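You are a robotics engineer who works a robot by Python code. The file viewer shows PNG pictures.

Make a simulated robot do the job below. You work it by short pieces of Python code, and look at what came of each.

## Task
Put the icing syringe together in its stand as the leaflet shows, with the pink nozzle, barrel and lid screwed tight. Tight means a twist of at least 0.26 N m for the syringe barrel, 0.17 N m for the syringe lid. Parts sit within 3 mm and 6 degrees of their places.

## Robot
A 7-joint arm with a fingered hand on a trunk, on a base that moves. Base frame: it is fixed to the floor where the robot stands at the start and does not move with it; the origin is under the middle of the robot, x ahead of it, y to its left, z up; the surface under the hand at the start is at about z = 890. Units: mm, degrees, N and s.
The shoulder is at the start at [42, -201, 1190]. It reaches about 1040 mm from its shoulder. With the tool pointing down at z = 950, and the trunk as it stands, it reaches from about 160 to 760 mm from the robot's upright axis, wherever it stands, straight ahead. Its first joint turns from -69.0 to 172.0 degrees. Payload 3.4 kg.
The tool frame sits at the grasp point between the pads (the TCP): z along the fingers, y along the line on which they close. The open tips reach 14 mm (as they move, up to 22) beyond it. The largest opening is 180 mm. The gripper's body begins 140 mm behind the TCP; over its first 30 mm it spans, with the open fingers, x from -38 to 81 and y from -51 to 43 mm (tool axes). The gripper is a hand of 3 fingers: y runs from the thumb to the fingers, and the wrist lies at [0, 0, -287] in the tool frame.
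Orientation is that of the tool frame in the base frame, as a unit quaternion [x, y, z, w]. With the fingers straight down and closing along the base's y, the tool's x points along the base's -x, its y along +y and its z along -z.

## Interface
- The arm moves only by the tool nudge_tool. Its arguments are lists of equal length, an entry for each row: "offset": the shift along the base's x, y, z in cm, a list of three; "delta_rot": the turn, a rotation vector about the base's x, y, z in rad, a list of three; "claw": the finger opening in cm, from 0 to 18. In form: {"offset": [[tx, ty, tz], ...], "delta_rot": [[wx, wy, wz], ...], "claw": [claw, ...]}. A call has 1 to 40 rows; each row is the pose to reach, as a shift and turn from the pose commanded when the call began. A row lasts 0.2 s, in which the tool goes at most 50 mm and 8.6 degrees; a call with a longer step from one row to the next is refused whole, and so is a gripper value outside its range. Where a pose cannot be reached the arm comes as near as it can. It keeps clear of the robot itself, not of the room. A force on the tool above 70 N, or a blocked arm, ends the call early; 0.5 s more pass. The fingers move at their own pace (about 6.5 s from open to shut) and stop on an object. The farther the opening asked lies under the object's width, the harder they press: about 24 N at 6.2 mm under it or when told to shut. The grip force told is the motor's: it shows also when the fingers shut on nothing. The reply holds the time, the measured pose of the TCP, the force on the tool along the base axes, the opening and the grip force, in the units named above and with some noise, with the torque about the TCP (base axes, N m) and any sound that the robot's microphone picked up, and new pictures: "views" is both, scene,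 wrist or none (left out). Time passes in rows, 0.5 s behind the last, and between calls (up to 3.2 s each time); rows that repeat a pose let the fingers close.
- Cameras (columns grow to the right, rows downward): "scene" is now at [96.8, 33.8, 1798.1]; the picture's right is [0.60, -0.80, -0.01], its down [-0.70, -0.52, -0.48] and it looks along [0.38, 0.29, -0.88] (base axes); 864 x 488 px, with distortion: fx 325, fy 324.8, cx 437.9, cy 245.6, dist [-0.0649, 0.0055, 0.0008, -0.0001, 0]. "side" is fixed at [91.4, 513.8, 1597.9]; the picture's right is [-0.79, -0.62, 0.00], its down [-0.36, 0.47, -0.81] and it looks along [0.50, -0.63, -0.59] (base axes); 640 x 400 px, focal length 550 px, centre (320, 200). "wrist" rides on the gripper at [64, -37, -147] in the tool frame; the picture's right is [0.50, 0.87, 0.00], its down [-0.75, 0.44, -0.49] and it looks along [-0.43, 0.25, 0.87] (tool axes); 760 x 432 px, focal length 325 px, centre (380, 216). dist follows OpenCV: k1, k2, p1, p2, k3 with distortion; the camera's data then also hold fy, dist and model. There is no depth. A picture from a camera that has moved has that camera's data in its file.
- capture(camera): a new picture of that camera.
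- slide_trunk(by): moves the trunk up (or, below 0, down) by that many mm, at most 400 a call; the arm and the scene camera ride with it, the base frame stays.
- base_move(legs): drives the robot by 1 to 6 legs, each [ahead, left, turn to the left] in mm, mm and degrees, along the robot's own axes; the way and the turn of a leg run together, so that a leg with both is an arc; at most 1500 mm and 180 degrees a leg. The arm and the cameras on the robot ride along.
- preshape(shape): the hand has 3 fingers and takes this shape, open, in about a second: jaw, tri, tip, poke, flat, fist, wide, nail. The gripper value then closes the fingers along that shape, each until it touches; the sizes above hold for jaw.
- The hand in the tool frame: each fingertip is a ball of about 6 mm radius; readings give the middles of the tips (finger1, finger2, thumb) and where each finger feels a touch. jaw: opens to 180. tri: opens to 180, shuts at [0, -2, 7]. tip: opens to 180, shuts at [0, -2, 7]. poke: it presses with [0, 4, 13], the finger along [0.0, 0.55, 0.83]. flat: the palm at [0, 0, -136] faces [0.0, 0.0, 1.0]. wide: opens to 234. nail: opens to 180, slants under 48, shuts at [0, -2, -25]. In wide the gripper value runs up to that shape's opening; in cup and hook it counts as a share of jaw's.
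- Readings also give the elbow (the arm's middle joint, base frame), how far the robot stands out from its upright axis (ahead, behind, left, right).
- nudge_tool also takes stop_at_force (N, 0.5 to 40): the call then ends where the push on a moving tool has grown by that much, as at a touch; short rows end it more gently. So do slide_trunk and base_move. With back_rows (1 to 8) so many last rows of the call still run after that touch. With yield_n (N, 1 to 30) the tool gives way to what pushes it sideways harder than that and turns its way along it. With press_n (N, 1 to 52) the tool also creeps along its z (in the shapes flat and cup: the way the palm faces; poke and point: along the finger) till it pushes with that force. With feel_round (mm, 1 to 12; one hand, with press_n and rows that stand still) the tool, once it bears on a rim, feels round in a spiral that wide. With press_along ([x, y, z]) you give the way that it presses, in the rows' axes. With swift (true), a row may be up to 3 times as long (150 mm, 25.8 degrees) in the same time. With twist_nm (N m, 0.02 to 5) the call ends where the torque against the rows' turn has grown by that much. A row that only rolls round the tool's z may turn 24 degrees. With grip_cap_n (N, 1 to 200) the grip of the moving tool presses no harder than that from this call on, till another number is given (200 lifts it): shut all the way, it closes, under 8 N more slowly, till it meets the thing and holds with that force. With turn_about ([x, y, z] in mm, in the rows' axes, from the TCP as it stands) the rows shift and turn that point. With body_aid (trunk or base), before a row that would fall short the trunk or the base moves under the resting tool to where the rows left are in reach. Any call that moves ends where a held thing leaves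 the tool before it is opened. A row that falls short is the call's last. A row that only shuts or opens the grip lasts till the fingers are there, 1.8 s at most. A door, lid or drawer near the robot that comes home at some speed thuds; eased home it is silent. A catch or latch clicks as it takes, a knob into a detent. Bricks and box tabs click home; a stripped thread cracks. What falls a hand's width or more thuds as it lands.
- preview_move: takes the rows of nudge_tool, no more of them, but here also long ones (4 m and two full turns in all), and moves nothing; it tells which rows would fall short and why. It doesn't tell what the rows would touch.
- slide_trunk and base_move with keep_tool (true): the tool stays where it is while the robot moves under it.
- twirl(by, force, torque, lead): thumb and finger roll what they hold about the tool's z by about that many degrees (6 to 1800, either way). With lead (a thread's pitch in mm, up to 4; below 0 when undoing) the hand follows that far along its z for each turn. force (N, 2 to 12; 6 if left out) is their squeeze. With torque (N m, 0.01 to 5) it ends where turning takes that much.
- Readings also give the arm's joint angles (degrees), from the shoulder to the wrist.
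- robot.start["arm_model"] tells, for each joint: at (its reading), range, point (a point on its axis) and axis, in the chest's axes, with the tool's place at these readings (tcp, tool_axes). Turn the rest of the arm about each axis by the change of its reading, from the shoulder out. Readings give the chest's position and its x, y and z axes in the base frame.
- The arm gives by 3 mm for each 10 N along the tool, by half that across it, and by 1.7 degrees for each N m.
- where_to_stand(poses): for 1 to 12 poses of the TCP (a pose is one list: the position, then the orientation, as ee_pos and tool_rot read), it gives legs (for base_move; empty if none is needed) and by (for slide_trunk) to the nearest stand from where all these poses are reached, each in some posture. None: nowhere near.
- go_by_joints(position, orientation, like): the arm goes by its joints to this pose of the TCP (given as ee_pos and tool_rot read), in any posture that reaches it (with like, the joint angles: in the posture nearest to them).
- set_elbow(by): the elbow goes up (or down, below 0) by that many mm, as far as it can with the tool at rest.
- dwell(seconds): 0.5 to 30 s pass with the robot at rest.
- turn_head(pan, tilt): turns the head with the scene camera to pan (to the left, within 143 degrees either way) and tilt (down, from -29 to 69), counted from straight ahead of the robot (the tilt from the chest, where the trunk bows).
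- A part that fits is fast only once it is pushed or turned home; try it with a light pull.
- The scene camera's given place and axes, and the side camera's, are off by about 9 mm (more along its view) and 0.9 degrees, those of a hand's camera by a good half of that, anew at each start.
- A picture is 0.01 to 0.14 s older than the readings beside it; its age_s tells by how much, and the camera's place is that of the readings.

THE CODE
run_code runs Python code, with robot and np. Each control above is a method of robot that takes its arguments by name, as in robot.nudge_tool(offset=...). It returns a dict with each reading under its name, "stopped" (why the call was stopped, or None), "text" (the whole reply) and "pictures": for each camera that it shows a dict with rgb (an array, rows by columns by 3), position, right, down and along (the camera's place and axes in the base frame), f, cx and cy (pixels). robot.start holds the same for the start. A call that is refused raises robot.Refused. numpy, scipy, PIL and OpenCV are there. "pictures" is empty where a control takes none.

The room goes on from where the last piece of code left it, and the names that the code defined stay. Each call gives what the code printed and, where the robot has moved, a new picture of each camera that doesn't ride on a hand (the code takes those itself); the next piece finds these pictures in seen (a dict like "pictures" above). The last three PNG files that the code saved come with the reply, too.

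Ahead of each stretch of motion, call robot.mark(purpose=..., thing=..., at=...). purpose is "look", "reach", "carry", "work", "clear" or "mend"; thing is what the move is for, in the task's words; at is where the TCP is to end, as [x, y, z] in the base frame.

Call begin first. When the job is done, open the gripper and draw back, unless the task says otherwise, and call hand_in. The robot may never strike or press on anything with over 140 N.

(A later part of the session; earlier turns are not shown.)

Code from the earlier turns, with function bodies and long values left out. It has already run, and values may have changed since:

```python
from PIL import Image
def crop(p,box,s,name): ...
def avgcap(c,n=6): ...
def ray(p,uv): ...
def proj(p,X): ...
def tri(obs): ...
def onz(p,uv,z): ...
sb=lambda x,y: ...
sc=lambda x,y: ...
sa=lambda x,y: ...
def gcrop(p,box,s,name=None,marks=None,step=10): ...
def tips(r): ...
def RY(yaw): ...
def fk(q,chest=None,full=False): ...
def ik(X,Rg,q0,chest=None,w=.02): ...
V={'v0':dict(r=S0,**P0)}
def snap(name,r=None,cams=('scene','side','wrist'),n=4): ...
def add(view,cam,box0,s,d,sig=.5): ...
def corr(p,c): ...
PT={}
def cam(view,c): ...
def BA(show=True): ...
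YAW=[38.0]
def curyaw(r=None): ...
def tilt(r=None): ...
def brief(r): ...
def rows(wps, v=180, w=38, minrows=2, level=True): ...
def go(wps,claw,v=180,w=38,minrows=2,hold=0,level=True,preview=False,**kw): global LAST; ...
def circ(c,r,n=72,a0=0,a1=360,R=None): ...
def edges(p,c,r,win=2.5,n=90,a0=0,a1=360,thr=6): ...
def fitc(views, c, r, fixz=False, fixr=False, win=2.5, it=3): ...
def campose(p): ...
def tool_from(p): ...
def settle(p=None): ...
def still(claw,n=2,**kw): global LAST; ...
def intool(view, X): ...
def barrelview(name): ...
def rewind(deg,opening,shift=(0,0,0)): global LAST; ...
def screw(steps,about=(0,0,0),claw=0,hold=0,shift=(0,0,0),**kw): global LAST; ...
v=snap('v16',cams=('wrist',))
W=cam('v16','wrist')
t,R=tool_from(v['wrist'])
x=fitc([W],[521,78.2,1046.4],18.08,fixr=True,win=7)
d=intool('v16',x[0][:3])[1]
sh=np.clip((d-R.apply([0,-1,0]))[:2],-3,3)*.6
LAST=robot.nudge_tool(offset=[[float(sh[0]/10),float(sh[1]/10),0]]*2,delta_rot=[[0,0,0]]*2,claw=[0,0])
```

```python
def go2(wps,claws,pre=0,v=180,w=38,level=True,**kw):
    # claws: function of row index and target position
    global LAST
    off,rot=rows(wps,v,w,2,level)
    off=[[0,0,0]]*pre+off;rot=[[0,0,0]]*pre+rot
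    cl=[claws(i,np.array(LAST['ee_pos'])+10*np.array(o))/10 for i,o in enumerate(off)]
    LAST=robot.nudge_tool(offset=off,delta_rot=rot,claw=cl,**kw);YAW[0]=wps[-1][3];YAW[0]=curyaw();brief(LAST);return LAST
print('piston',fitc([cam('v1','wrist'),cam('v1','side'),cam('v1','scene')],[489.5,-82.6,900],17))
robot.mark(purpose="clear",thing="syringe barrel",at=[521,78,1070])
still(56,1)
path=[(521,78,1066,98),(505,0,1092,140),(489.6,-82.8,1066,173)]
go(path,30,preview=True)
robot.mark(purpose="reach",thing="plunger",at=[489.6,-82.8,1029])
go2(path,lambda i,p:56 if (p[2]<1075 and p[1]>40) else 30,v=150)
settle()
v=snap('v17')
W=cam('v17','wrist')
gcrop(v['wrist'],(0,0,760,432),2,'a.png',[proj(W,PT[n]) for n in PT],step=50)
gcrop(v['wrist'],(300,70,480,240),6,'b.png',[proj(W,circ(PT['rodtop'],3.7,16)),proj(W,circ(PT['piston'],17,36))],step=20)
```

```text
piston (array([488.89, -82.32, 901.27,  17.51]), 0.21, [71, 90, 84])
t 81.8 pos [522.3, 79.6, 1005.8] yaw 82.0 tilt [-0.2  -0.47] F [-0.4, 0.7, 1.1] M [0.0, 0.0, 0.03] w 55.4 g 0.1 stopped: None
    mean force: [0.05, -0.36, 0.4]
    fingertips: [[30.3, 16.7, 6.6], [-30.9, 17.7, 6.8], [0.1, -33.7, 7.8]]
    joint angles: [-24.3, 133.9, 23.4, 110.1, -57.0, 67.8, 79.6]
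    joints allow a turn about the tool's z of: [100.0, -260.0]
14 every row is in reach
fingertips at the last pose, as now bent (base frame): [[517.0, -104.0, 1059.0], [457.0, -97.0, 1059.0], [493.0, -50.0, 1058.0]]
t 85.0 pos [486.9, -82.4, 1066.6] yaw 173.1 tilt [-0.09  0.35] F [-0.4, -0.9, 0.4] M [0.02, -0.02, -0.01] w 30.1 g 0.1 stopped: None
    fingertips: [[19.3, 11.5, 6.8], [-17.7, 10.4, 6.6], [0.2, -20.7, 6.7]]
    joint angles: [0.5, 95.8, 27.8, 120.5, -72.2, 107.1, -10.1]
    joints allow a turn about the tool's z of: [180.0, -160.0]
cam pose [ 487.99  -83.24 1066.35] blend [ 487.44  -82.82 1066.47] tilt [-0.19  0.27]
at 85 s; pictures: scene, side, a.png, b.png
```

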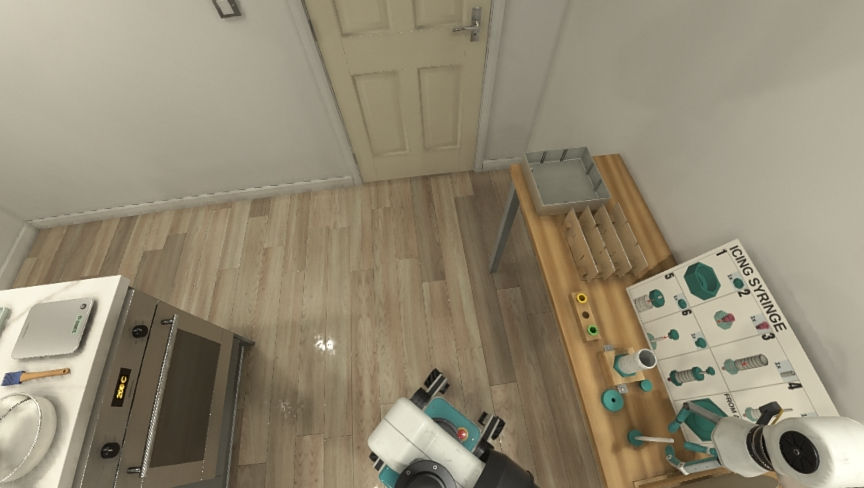

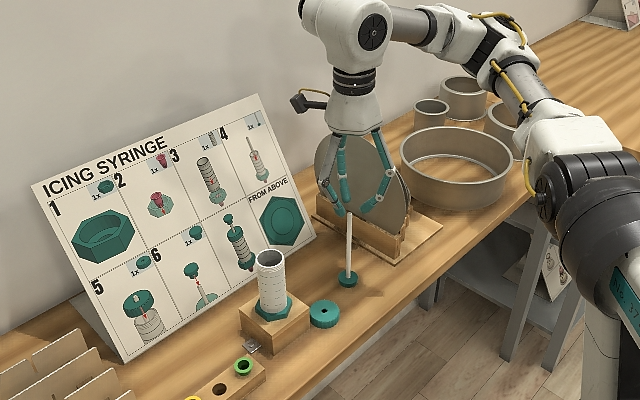

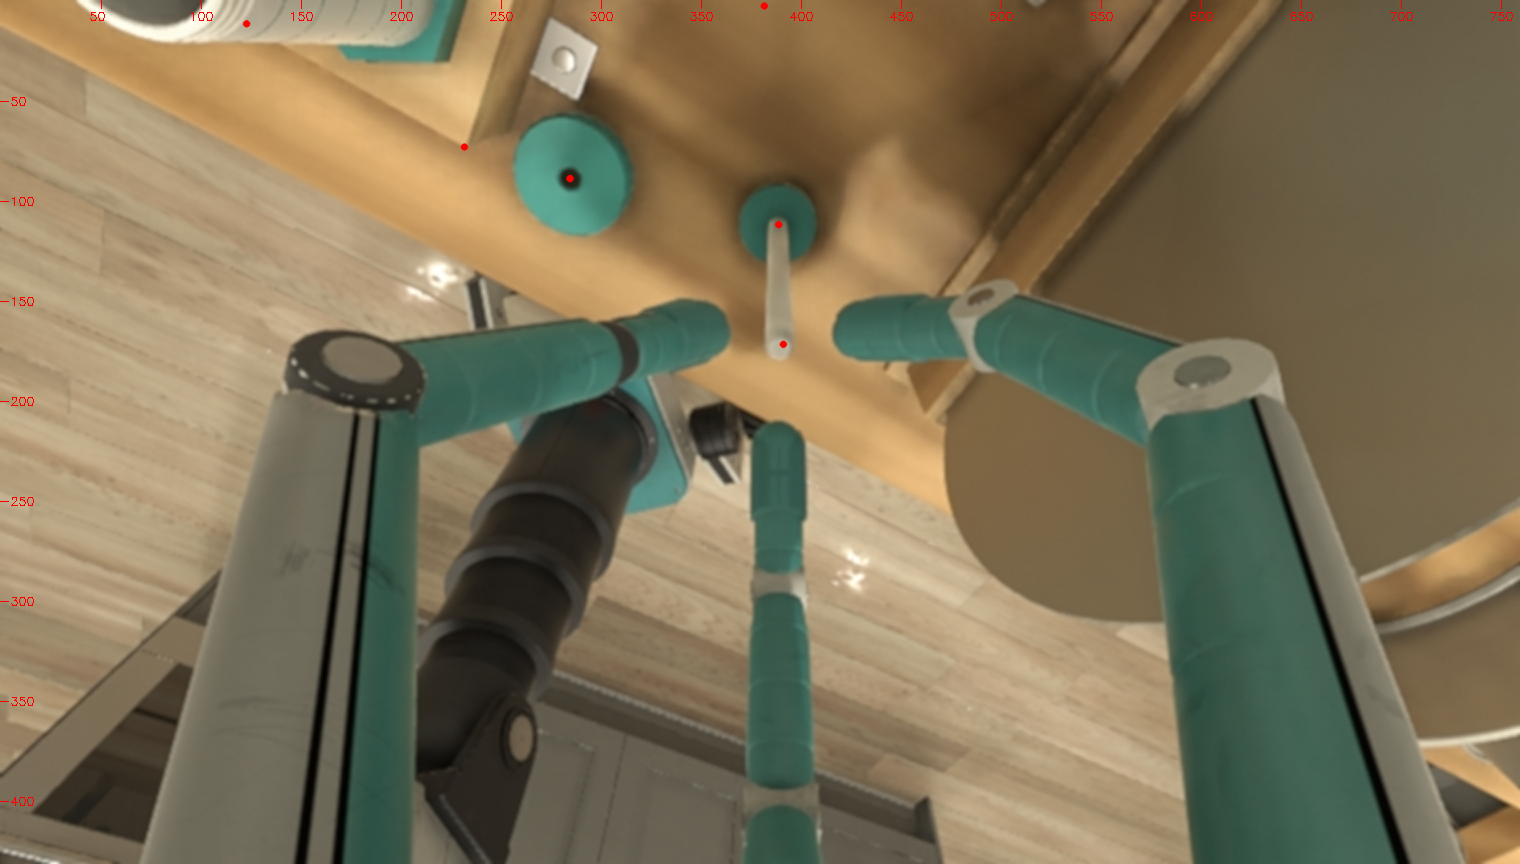

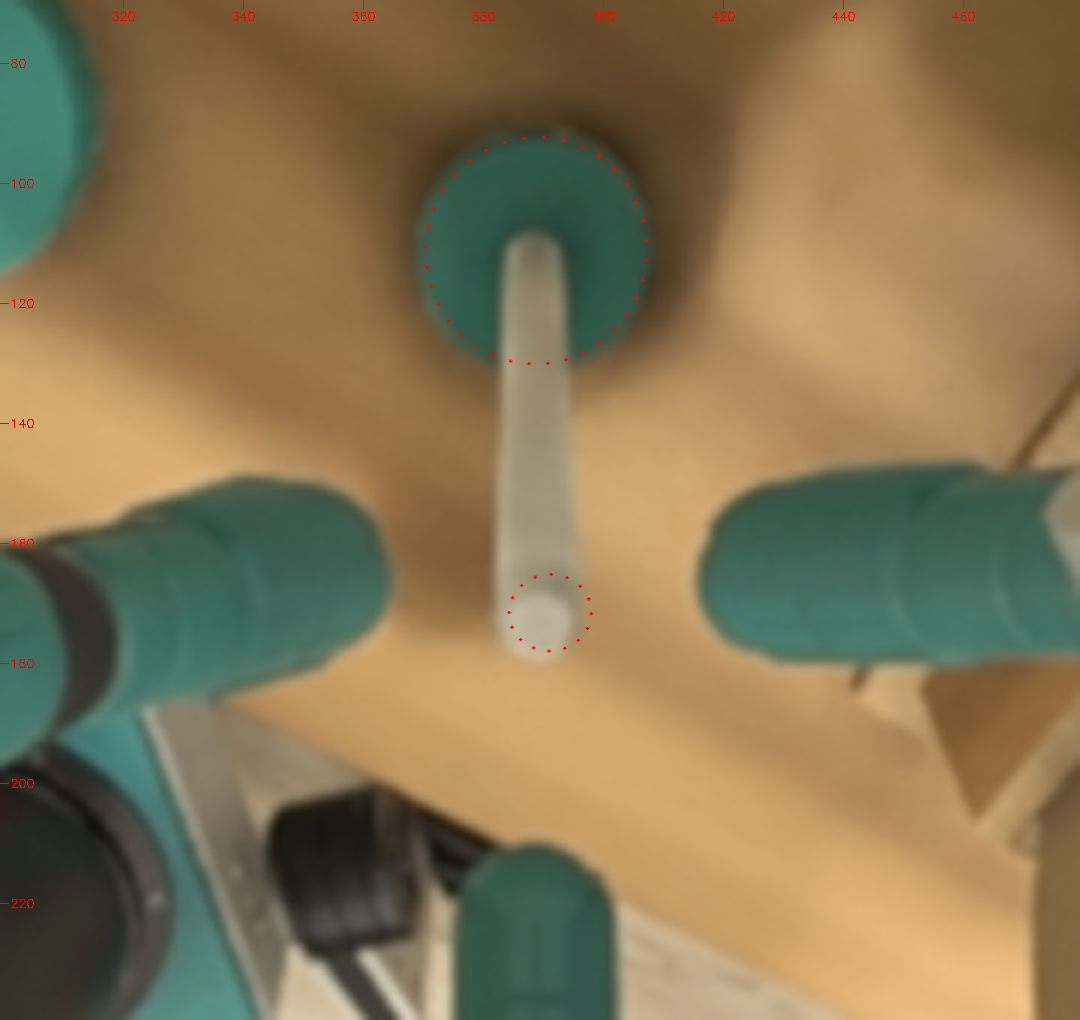

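```python
X=onz(W,(300+538/6-.42,70+622/6-.42),1044.5);print(X,intool('v17',X))
p=np.array(LAST['ee_pos'])
go([(p[0]+.4,p[1]-.3,1029,173)],17,v=70,level=False)
v=snap('v18',cams=('wrist',))
still(0,1,grip_cap_n=14)
settle()
v=snap('v19')
W=cam('v19','wrist')
a=gcrop(V['v18']['wrist'],(330,80,450,250),6,None,[proj(W,circ(X,4,16)),proj(W,circ([489,-82.4,901],17.5,36))],step=20)
b=gcrop(v['wrist'],(330,80,450,250),6,None,[proj(W,circ(X,4,16)),proj(W,circ([489,-82.4,901],17.5,36))],step=20)
Image.fromarray(np.hstack([a,b])).save('a.png')
gcrop(v['side'],(300,180,400,310),7,'b.png')
```

```text
[ 488.64  -82.12 1044.5 ] (array([ 0.63, -1.13, 21.85]), array([  0.66,   1.12, -21.85]))
t 86.3 pos [490.3, -83.3, 1027.0] yaw 173.1 tilt [-0.1   0.24] F [0.3, 0.5, 0.4] M [0.01, -0.02, 0.01] w 18.1 g 0.1 stopped: None
    fingertips: [[12.9, 6.9, 7.1], [-12.6, 7.7, 6.8], [-0.2, -14.9, 7.2]]
    joint angles: [-0.7, 92.0, 25.3, 122.5, -77.1, 105.9, -10.2]
    joints allow a turn about the tool's z of: [180.0, -160.0]
t 88.0 pos [490.1, -82.8, 1026.8] yaw 173.1 tilt [-0.22  0.24] F [0.3, -0.7, -0.7] M [0.01, -0.03, -0.03] w 6.6 g 13.8 stopped: None
    mean force: [-0.2, 0.02, 0.11]
    fingertips: [[6.8, 4.0, 6.5], [-7.4, 4.0, 7.1], [0.2, -7.2, 5.7]]
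    touch: [[2.6, 2.5, 6.7], [-3.5, 1.2, 6.8], [0.6, -4.3, 6.7]]
    joint angles: [-0.8, 92.1, 25.2, 122.5, -77.1, 105.7, -10.2]
    joints allow a turn about the tool's z of: [180.0, -160.0]
cam pose [ 490.72  -84.18 1027.45] blend [ 490.41  -83.49 1027.12] tilt [-0.23  0.17]
at 88 s; pictures: scene, side, a.png, b.png
```

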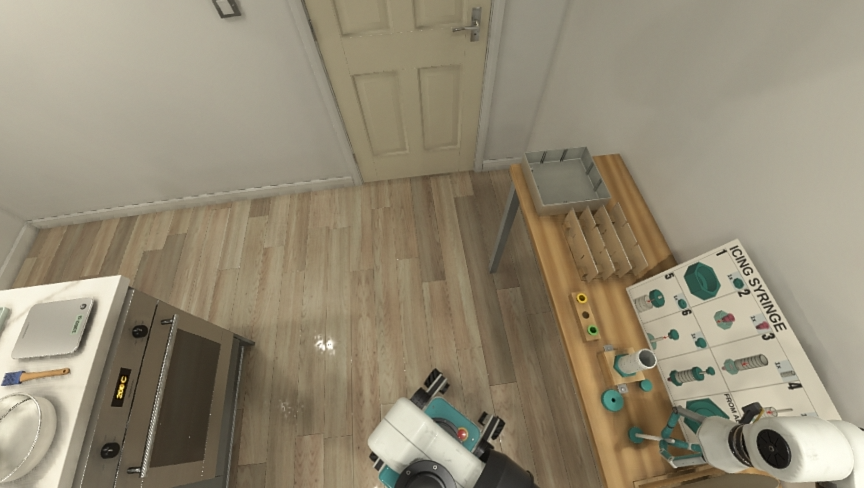

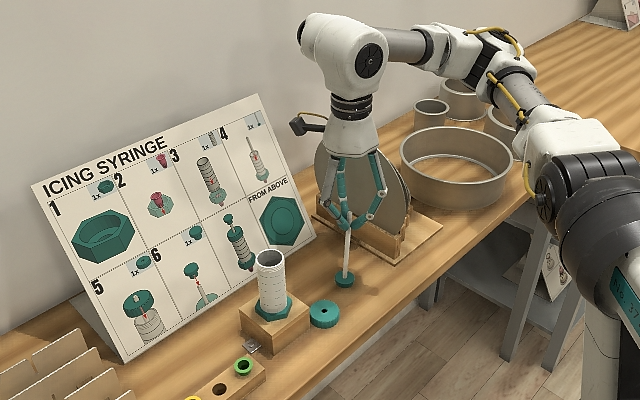

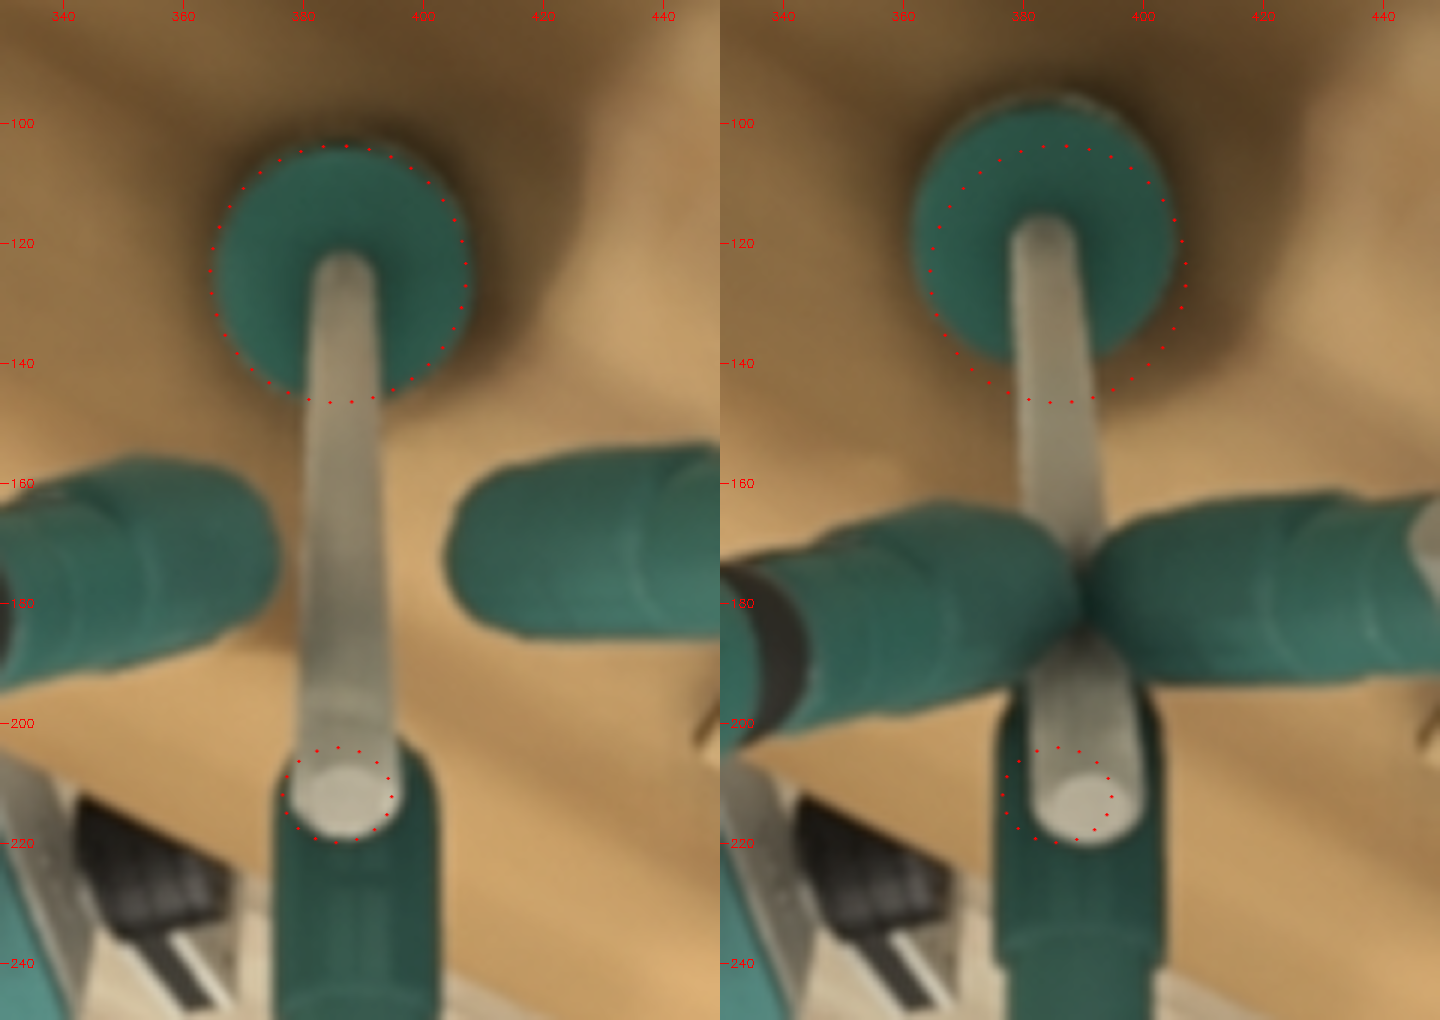

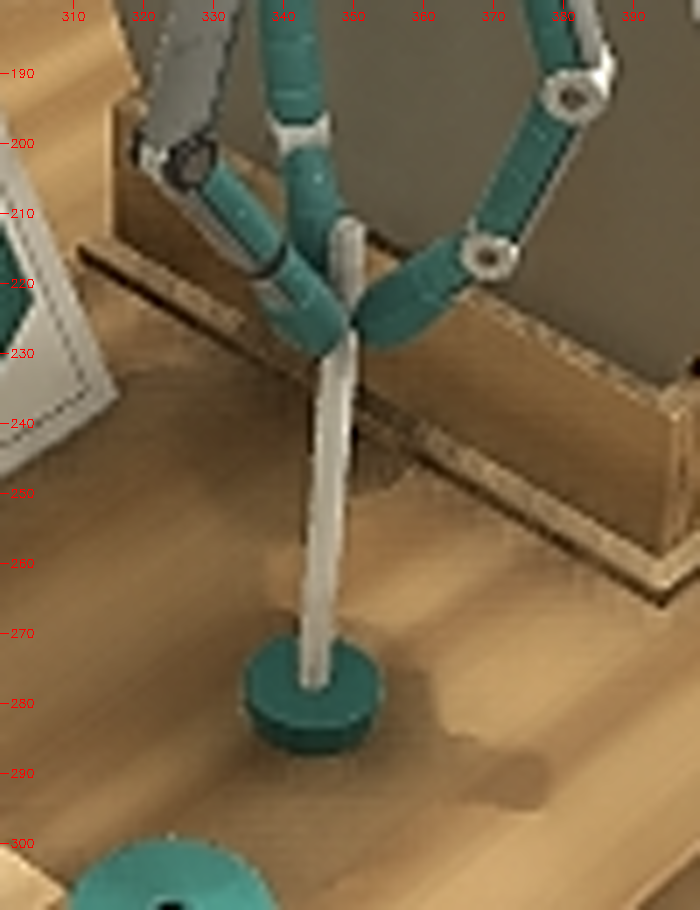

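```python
def plview(name,guess=None,show=True):
    v=V[name];W=cam(name,'wrist');SD=cam(name,'side');t,R=tool_from(v['wrist'])
    g=t+R.apply(guess)
    x=fitc([W],g,17.5,fixz=True,fixr=True,win=3);print('piston',x,intool(name,x[0][:3]))
    return x[0][:3]
W=cam('v19','wrist');g=onz(W,(330+(1044-720)/6-.42,80+236/6-.42),901)
PG=intool('v19',g)[0];print(PG);X=plview('v19',PG);PG=intool('v19',X)[0]
robot.mark(purpose="carry",thing="plunger",at=[521,78.4,1078])
d=RY(190).apply(PG);print(d)
path=[(492,-78,1075,174),(503,-25,1175,181),(512,30,1206,186),(521-d[0],78.4-d[1],1197,190)]
go(path,0,v=130,preview=True)
```

```text
[  2.59  -5.87 126.45]
piston (array([492.69, -78.76, 901.  ,  17.5 ]), 0.43, [73]) (array([  1.86,  -5.45, 126.45]), array([   1.97,    5.42, -126.45]))
[   0.89    5.69 -126.45]
12 every row is in reach
fingertips at the last pose, as now bent (base frame): [[526.0, 70.0, 1192.0], [513.0, 67.0, 1192.0], [518.0, 79.0, 1193.0]]
at 88 s; pictures: scene, side
```

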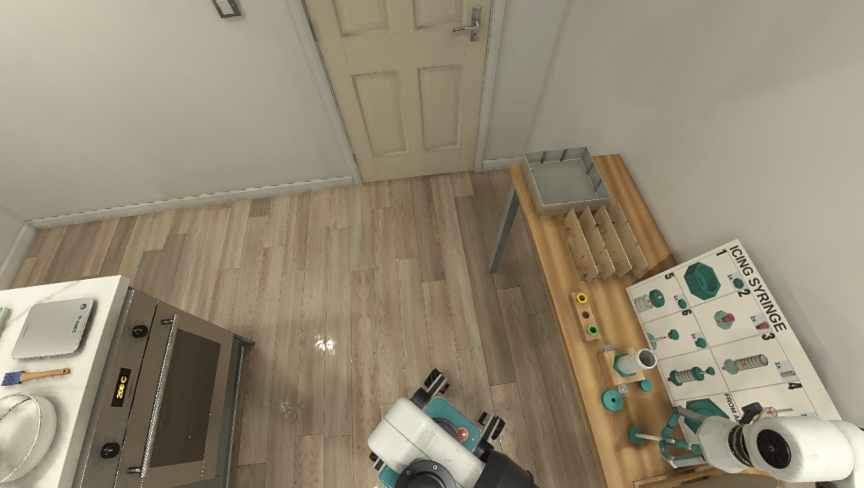

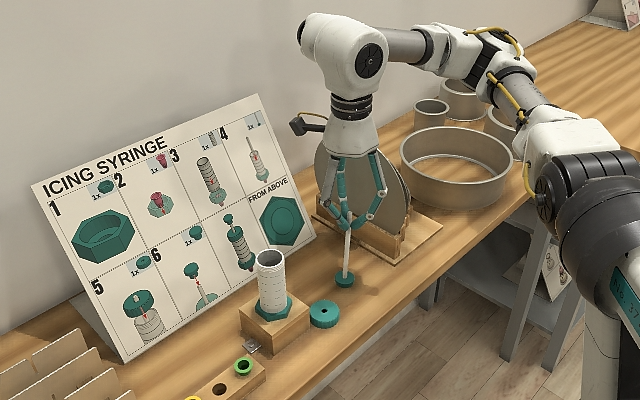

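```python
go(path,0,v=110)
settle()
v=snap('v20')
X=plview('v20',PG)
BT=np.array([521,78.3,1045.5])
W=cam('v20','wrist');SD=cam('v20','side');SC=cam('v20','scene')
gcrop(v['wrist'],(330,60,450,240),7,'a.png',[proj(W,circ(X,17.5,24)),proj(W,circ(BT,20.3,24))],step=20)
gcrop(v['side'],(225,150,315,290),8,'b.png',[proj(SD,circ(X,17.5,24)),proj(SD,circ(BT,18.1,24))])
gcrop(v['scene'],(605,325,725,395),10,'c.png',[proj(SC,circ(X,17.5,24)),proj(SC,circ(BT,18.1,24))])
```

```text
t 91.3 pos [520.1, 72.3, 1196.4] yaw 189.6 tilt [-0.13  0.22] F [-0.2, -0.1, -0.3] M [0.0, 0.03, 0.0] w 6.4 g 14.0 stopped: None
    fingertips: [[6.3, 3.9, 5.8], [-7.4, 4.0, 7.1], [0.2, -7.2, 5.7]]
    touch: [[2.8, 1.9, 7.5], [-4.6, 1.8, 7.1], [0.4, -4.1, 6.0]]
    joint angles: [-18.4, 131.8, 41.3, 95.6, -51.1, 95.7, -30.7]
    joints allow a turn about the tool's z of: [210.0, -150.0]
cam pose [ 520.51   72.52 1195.32] blend [ 520.3    72.41 1195.86] tilt [-0.08  0.06]
piston (array([ 521.97,   78.07, 1068.86,   17.5 ]), 0.24, [76]) (array([  2.48,  -5.41, 126.45]), array([   1.47,    5.55, -126.46]))
at 91 s; pictures: scene, side, a.png, b.png, c.png
```

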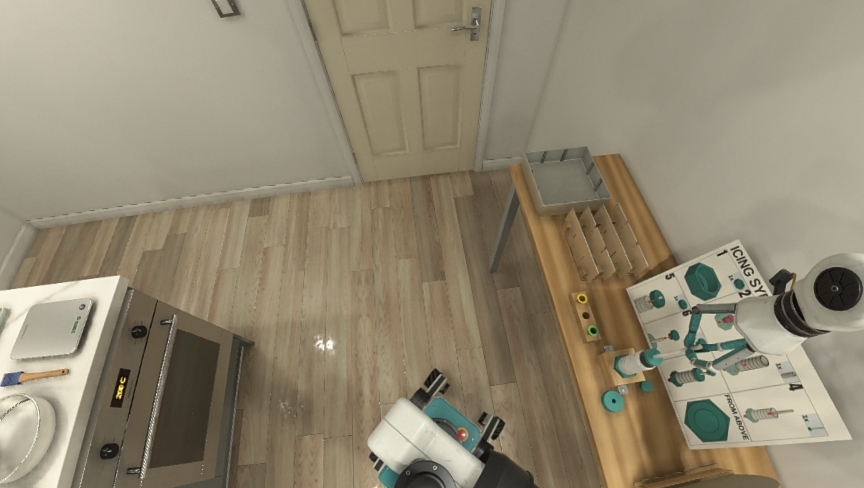

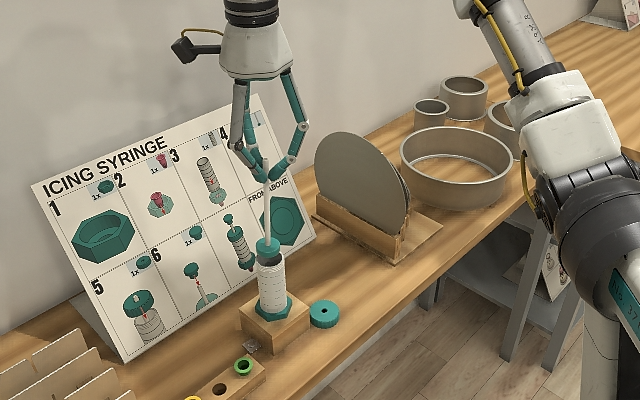

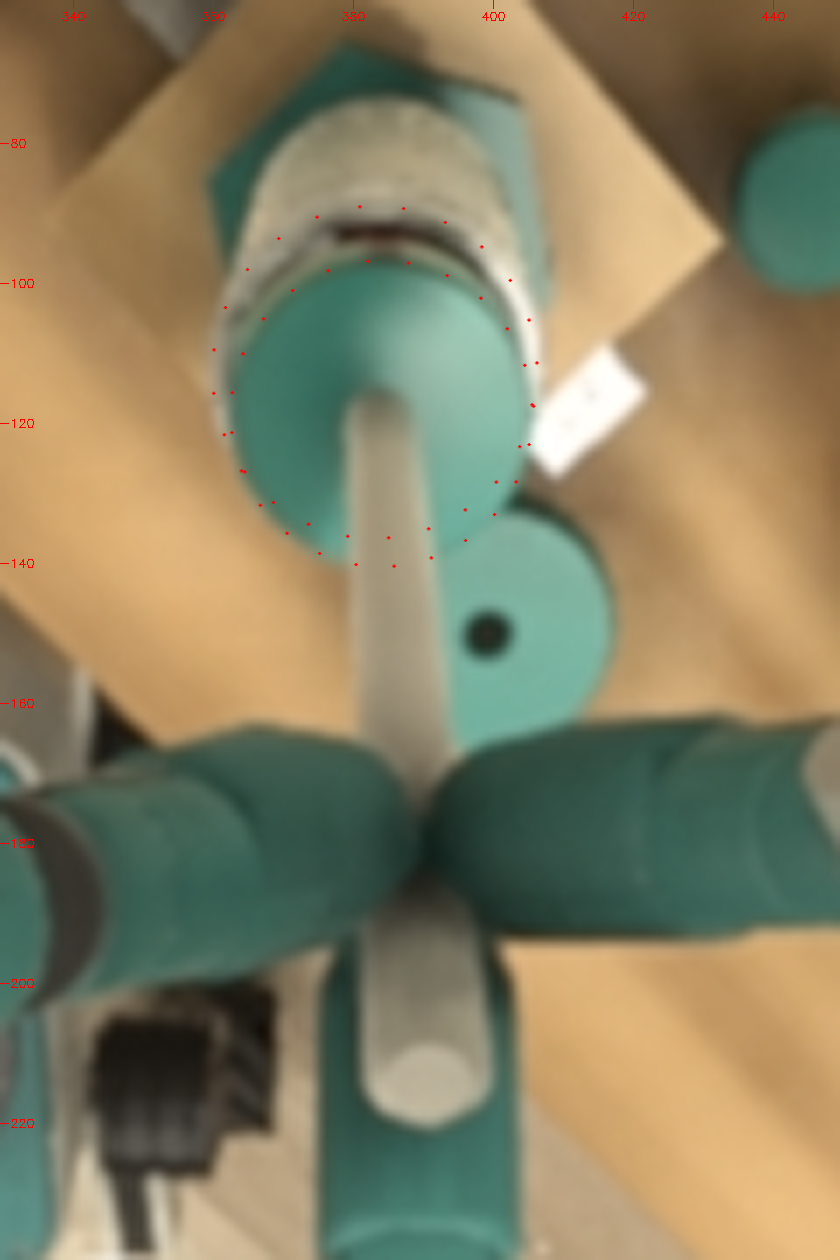

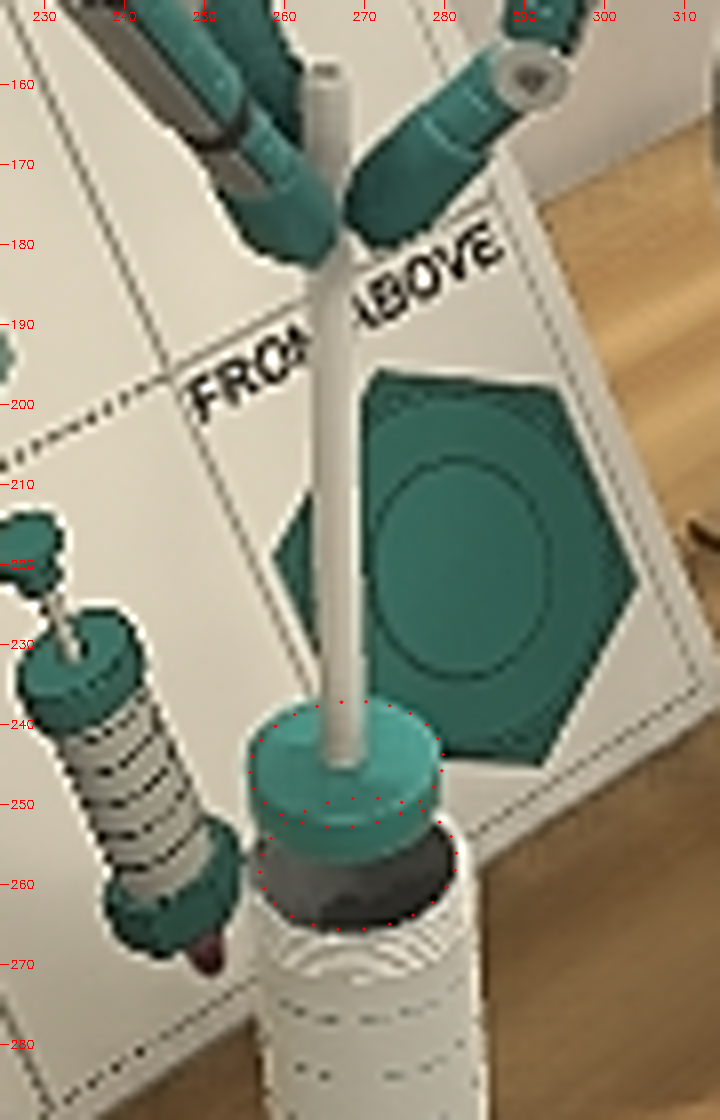

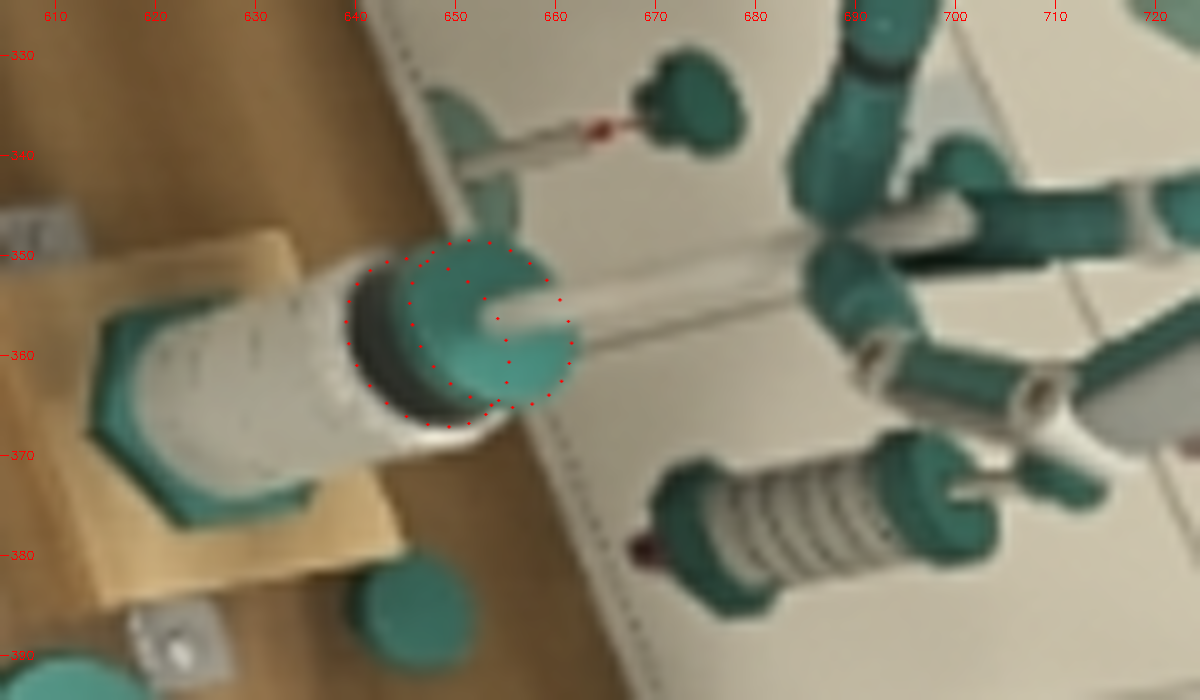

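```python
go([(519.3,72.4,1190,189.6),(519.3,72.4,1165,189.6),(521,77.3,1110,189.6),(521,77.3,1070,189.6)],0,v=24,stop_at_force=3,level=False)
settle()
v=snap('v21')
W=cam('v21','wrist');SD=cam('v21','side');SC=cam('v21','scene')
gcrop(v['wrist'],(310,60,470,240),7,'a.png',[proj(W,circ(BT,18.1,24))],step=20)
gcrop(v['side'],(225,150,315,320),7,'b.png',[proj(SD,circ(BT,18.1,24))])
```

```text
t 97.6 pos [521.2, 79.1, 1074.4] yaw 189.6 tilt [-0.13  0.22] F [0.2, 0.2, 1.4] M [-0.01, -0.01, -0.01] w 6.7 g 14.0 stopped: stopped in row 28: the force on the tool changed by as much as was asked; the commanded pose now lies on the row's line, as far along as the tool got
    fingertips: [[5.9, 2.5, 5.4], [-7.4, 4.0, 7.1], [0.5, -7.8, 5.1]]
    touch: [[3.0, 2.0, 5.8], [-4.0, 1.9, 7.4], [1.2, -3.9, 6.2]]
    joint angles: [-25.5, 127.8, 37.3, 106.4, -58.8, 82.3, -25.7]
    joints allow a turn about the tool's z of: [210.0, -150.0]
    stopped in row 28: the force on the tool changed by as much as was asked; the commanded pose now lies on the row's line, as far along as the tool got
cam pose [ 521.1    78.6  1074.41] blend [ 521.15   78.85 1074.4 ] tilt [-0.06  0.17]
at 98 s; pictures: scene, side, a.png, b.png
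```

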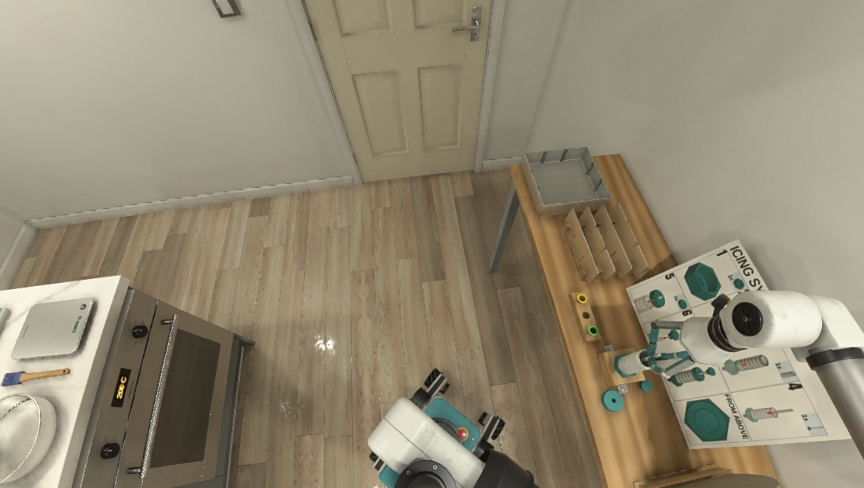

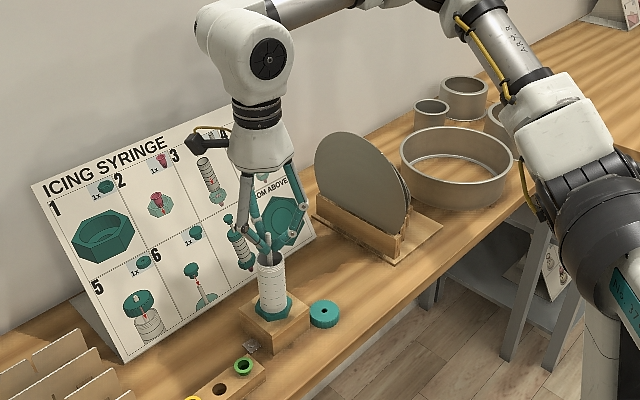

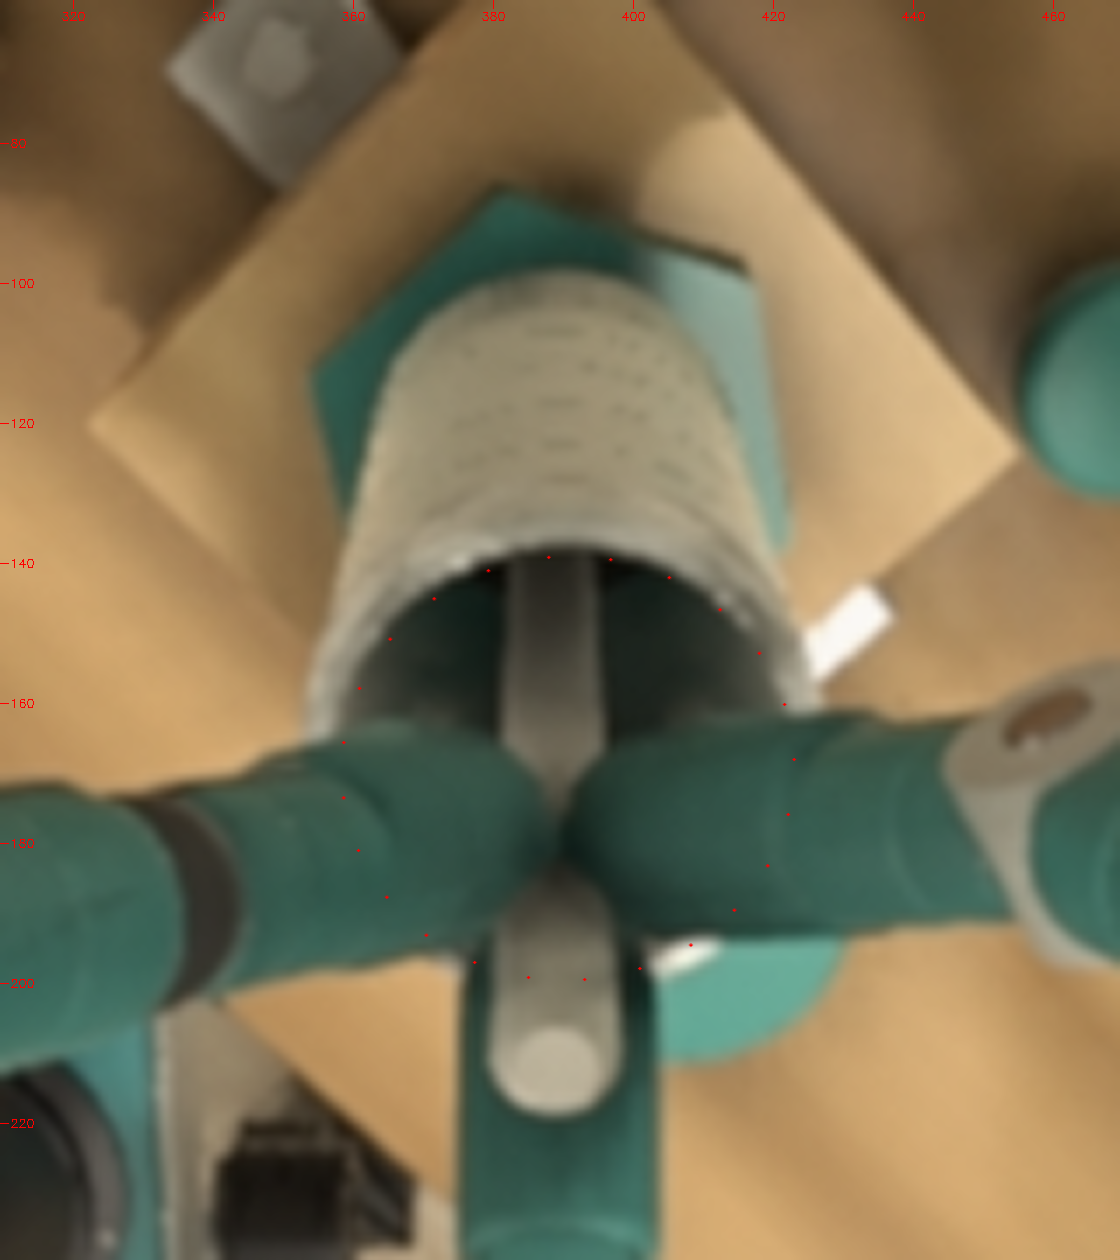

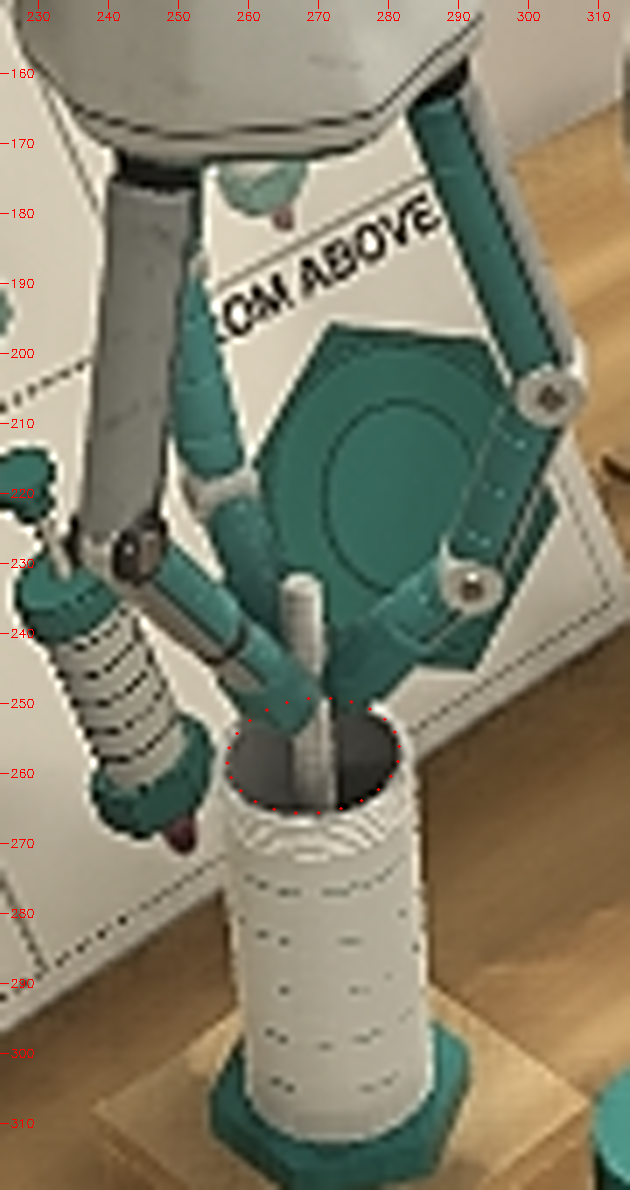

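```python
robot.mark(purpose="clear",thing="plunger",at=[521,78,1120])
still(26,1)
path=[(520,77,1118,212),(490,35,1122,265),(471,9,1060,322),(471.5,10,1000,328),(471.8,10.3,945,328)]
go(path,62,v=150,preview=True)
go(path+[(471.8,10.3,904,328)],62,v=150,preview=True)
```

```text
t 98.9 pos [521.4, 78.6, 1073.9] yaw 189.6 tilt [-0.13  0.22] F [0.1, -0.1, -0.4] M [0.03, 0.03, 0.01] w 26.0 g 0.1 stopped: None
    mean force: [0.09, 0.14, 0.89]
    fingertips: [[15.8, 9.9, 7.0], [-17.1, 8.9, 7.4], [0.3, -18.6, 7.4]]
    joint angles: [-25.5, 127.7, 37.2, 106.5, -58.9, 82.3, -25.7]
    joints allow a turn about the tool's z of: [210.0, -150.0]
25 every row is in reach
fingertips at the last pose, as now bent (base frame): [[462.0, 26.0, 939.0], [490.0, 8.0, 939.0], [460.0, -7.0, 939.0]]
26 every row is in reach
fingertips at the last pose, as now bent (base frame): [[462.0, 26.0, 898.0], [490.0, 8.0, 898.0], [460.0, -7.0, 898.0]]
at 99 s; pictures: scene, side
```

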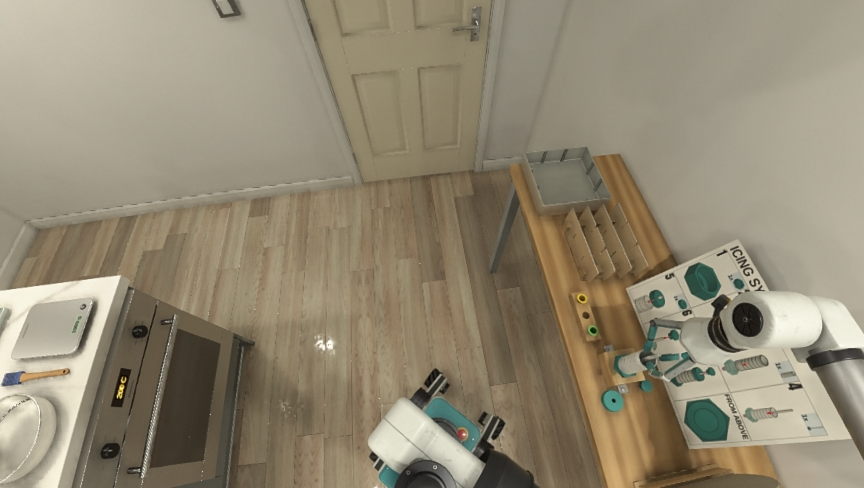

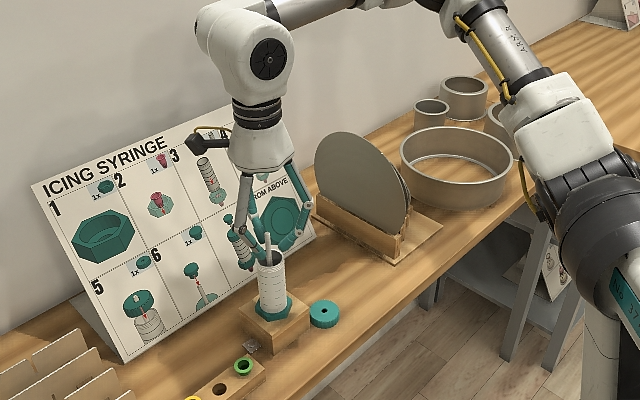

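```python
snap('v22')
robot.mark(purpose="reach",thing="syringe lid",at=[471.8,10.3,904.5])
go(path,62,v=150)
settle()
print(LAST['elbow'])
v=snap('v23')
W=cam('v23','wrist');SD=cam('v23','side');SC=cam('v23','scene')
gcrop(v['wrist'],(0,0,760,432),2,'c.png',[proj(W,PT[n]) for n in PT],step=50)
gcrop(v['wrist'],(290,90,490,260),6,'a.png',[proj(W,circ([471.8,10.3,905.6],24.2,36)),proj(W,circ([471.8,10.3,905.6],4.5,12))],step=20)
gcrop(v['side'],(225,170,385,350),6,'b.png',[proj(SD,tips(LAST))])
```

```text
t 104.4 pos [470.7, 8.5, 947.7] yaw 328.1 tilt [-0.41  0.24] F [0.5, -0.6, -1.8] M [0.0, -0.03, -0.01] w 61.8 g 0.1 stopped: None
    fingertips: [[32.3, 17.9, 7.0], [-32.1, 19.4, 7.3], [0.0, -36.3, 7.1]]
    joint angles: [-39.9, 108.1, 45.6, 124.4, -79.2, 82.7, -153.4]
    joints allow a turn about the tool's z of: [330.0, -10.0]
cam pose [471.18   9.35 946.81] blend [470.94   8.93 947.26] tilt [-0.44  0.25]
[469.2, -345.1, 1274.5]
at 104 s; pictures: scene, side, c.png, a.png, b.png
```

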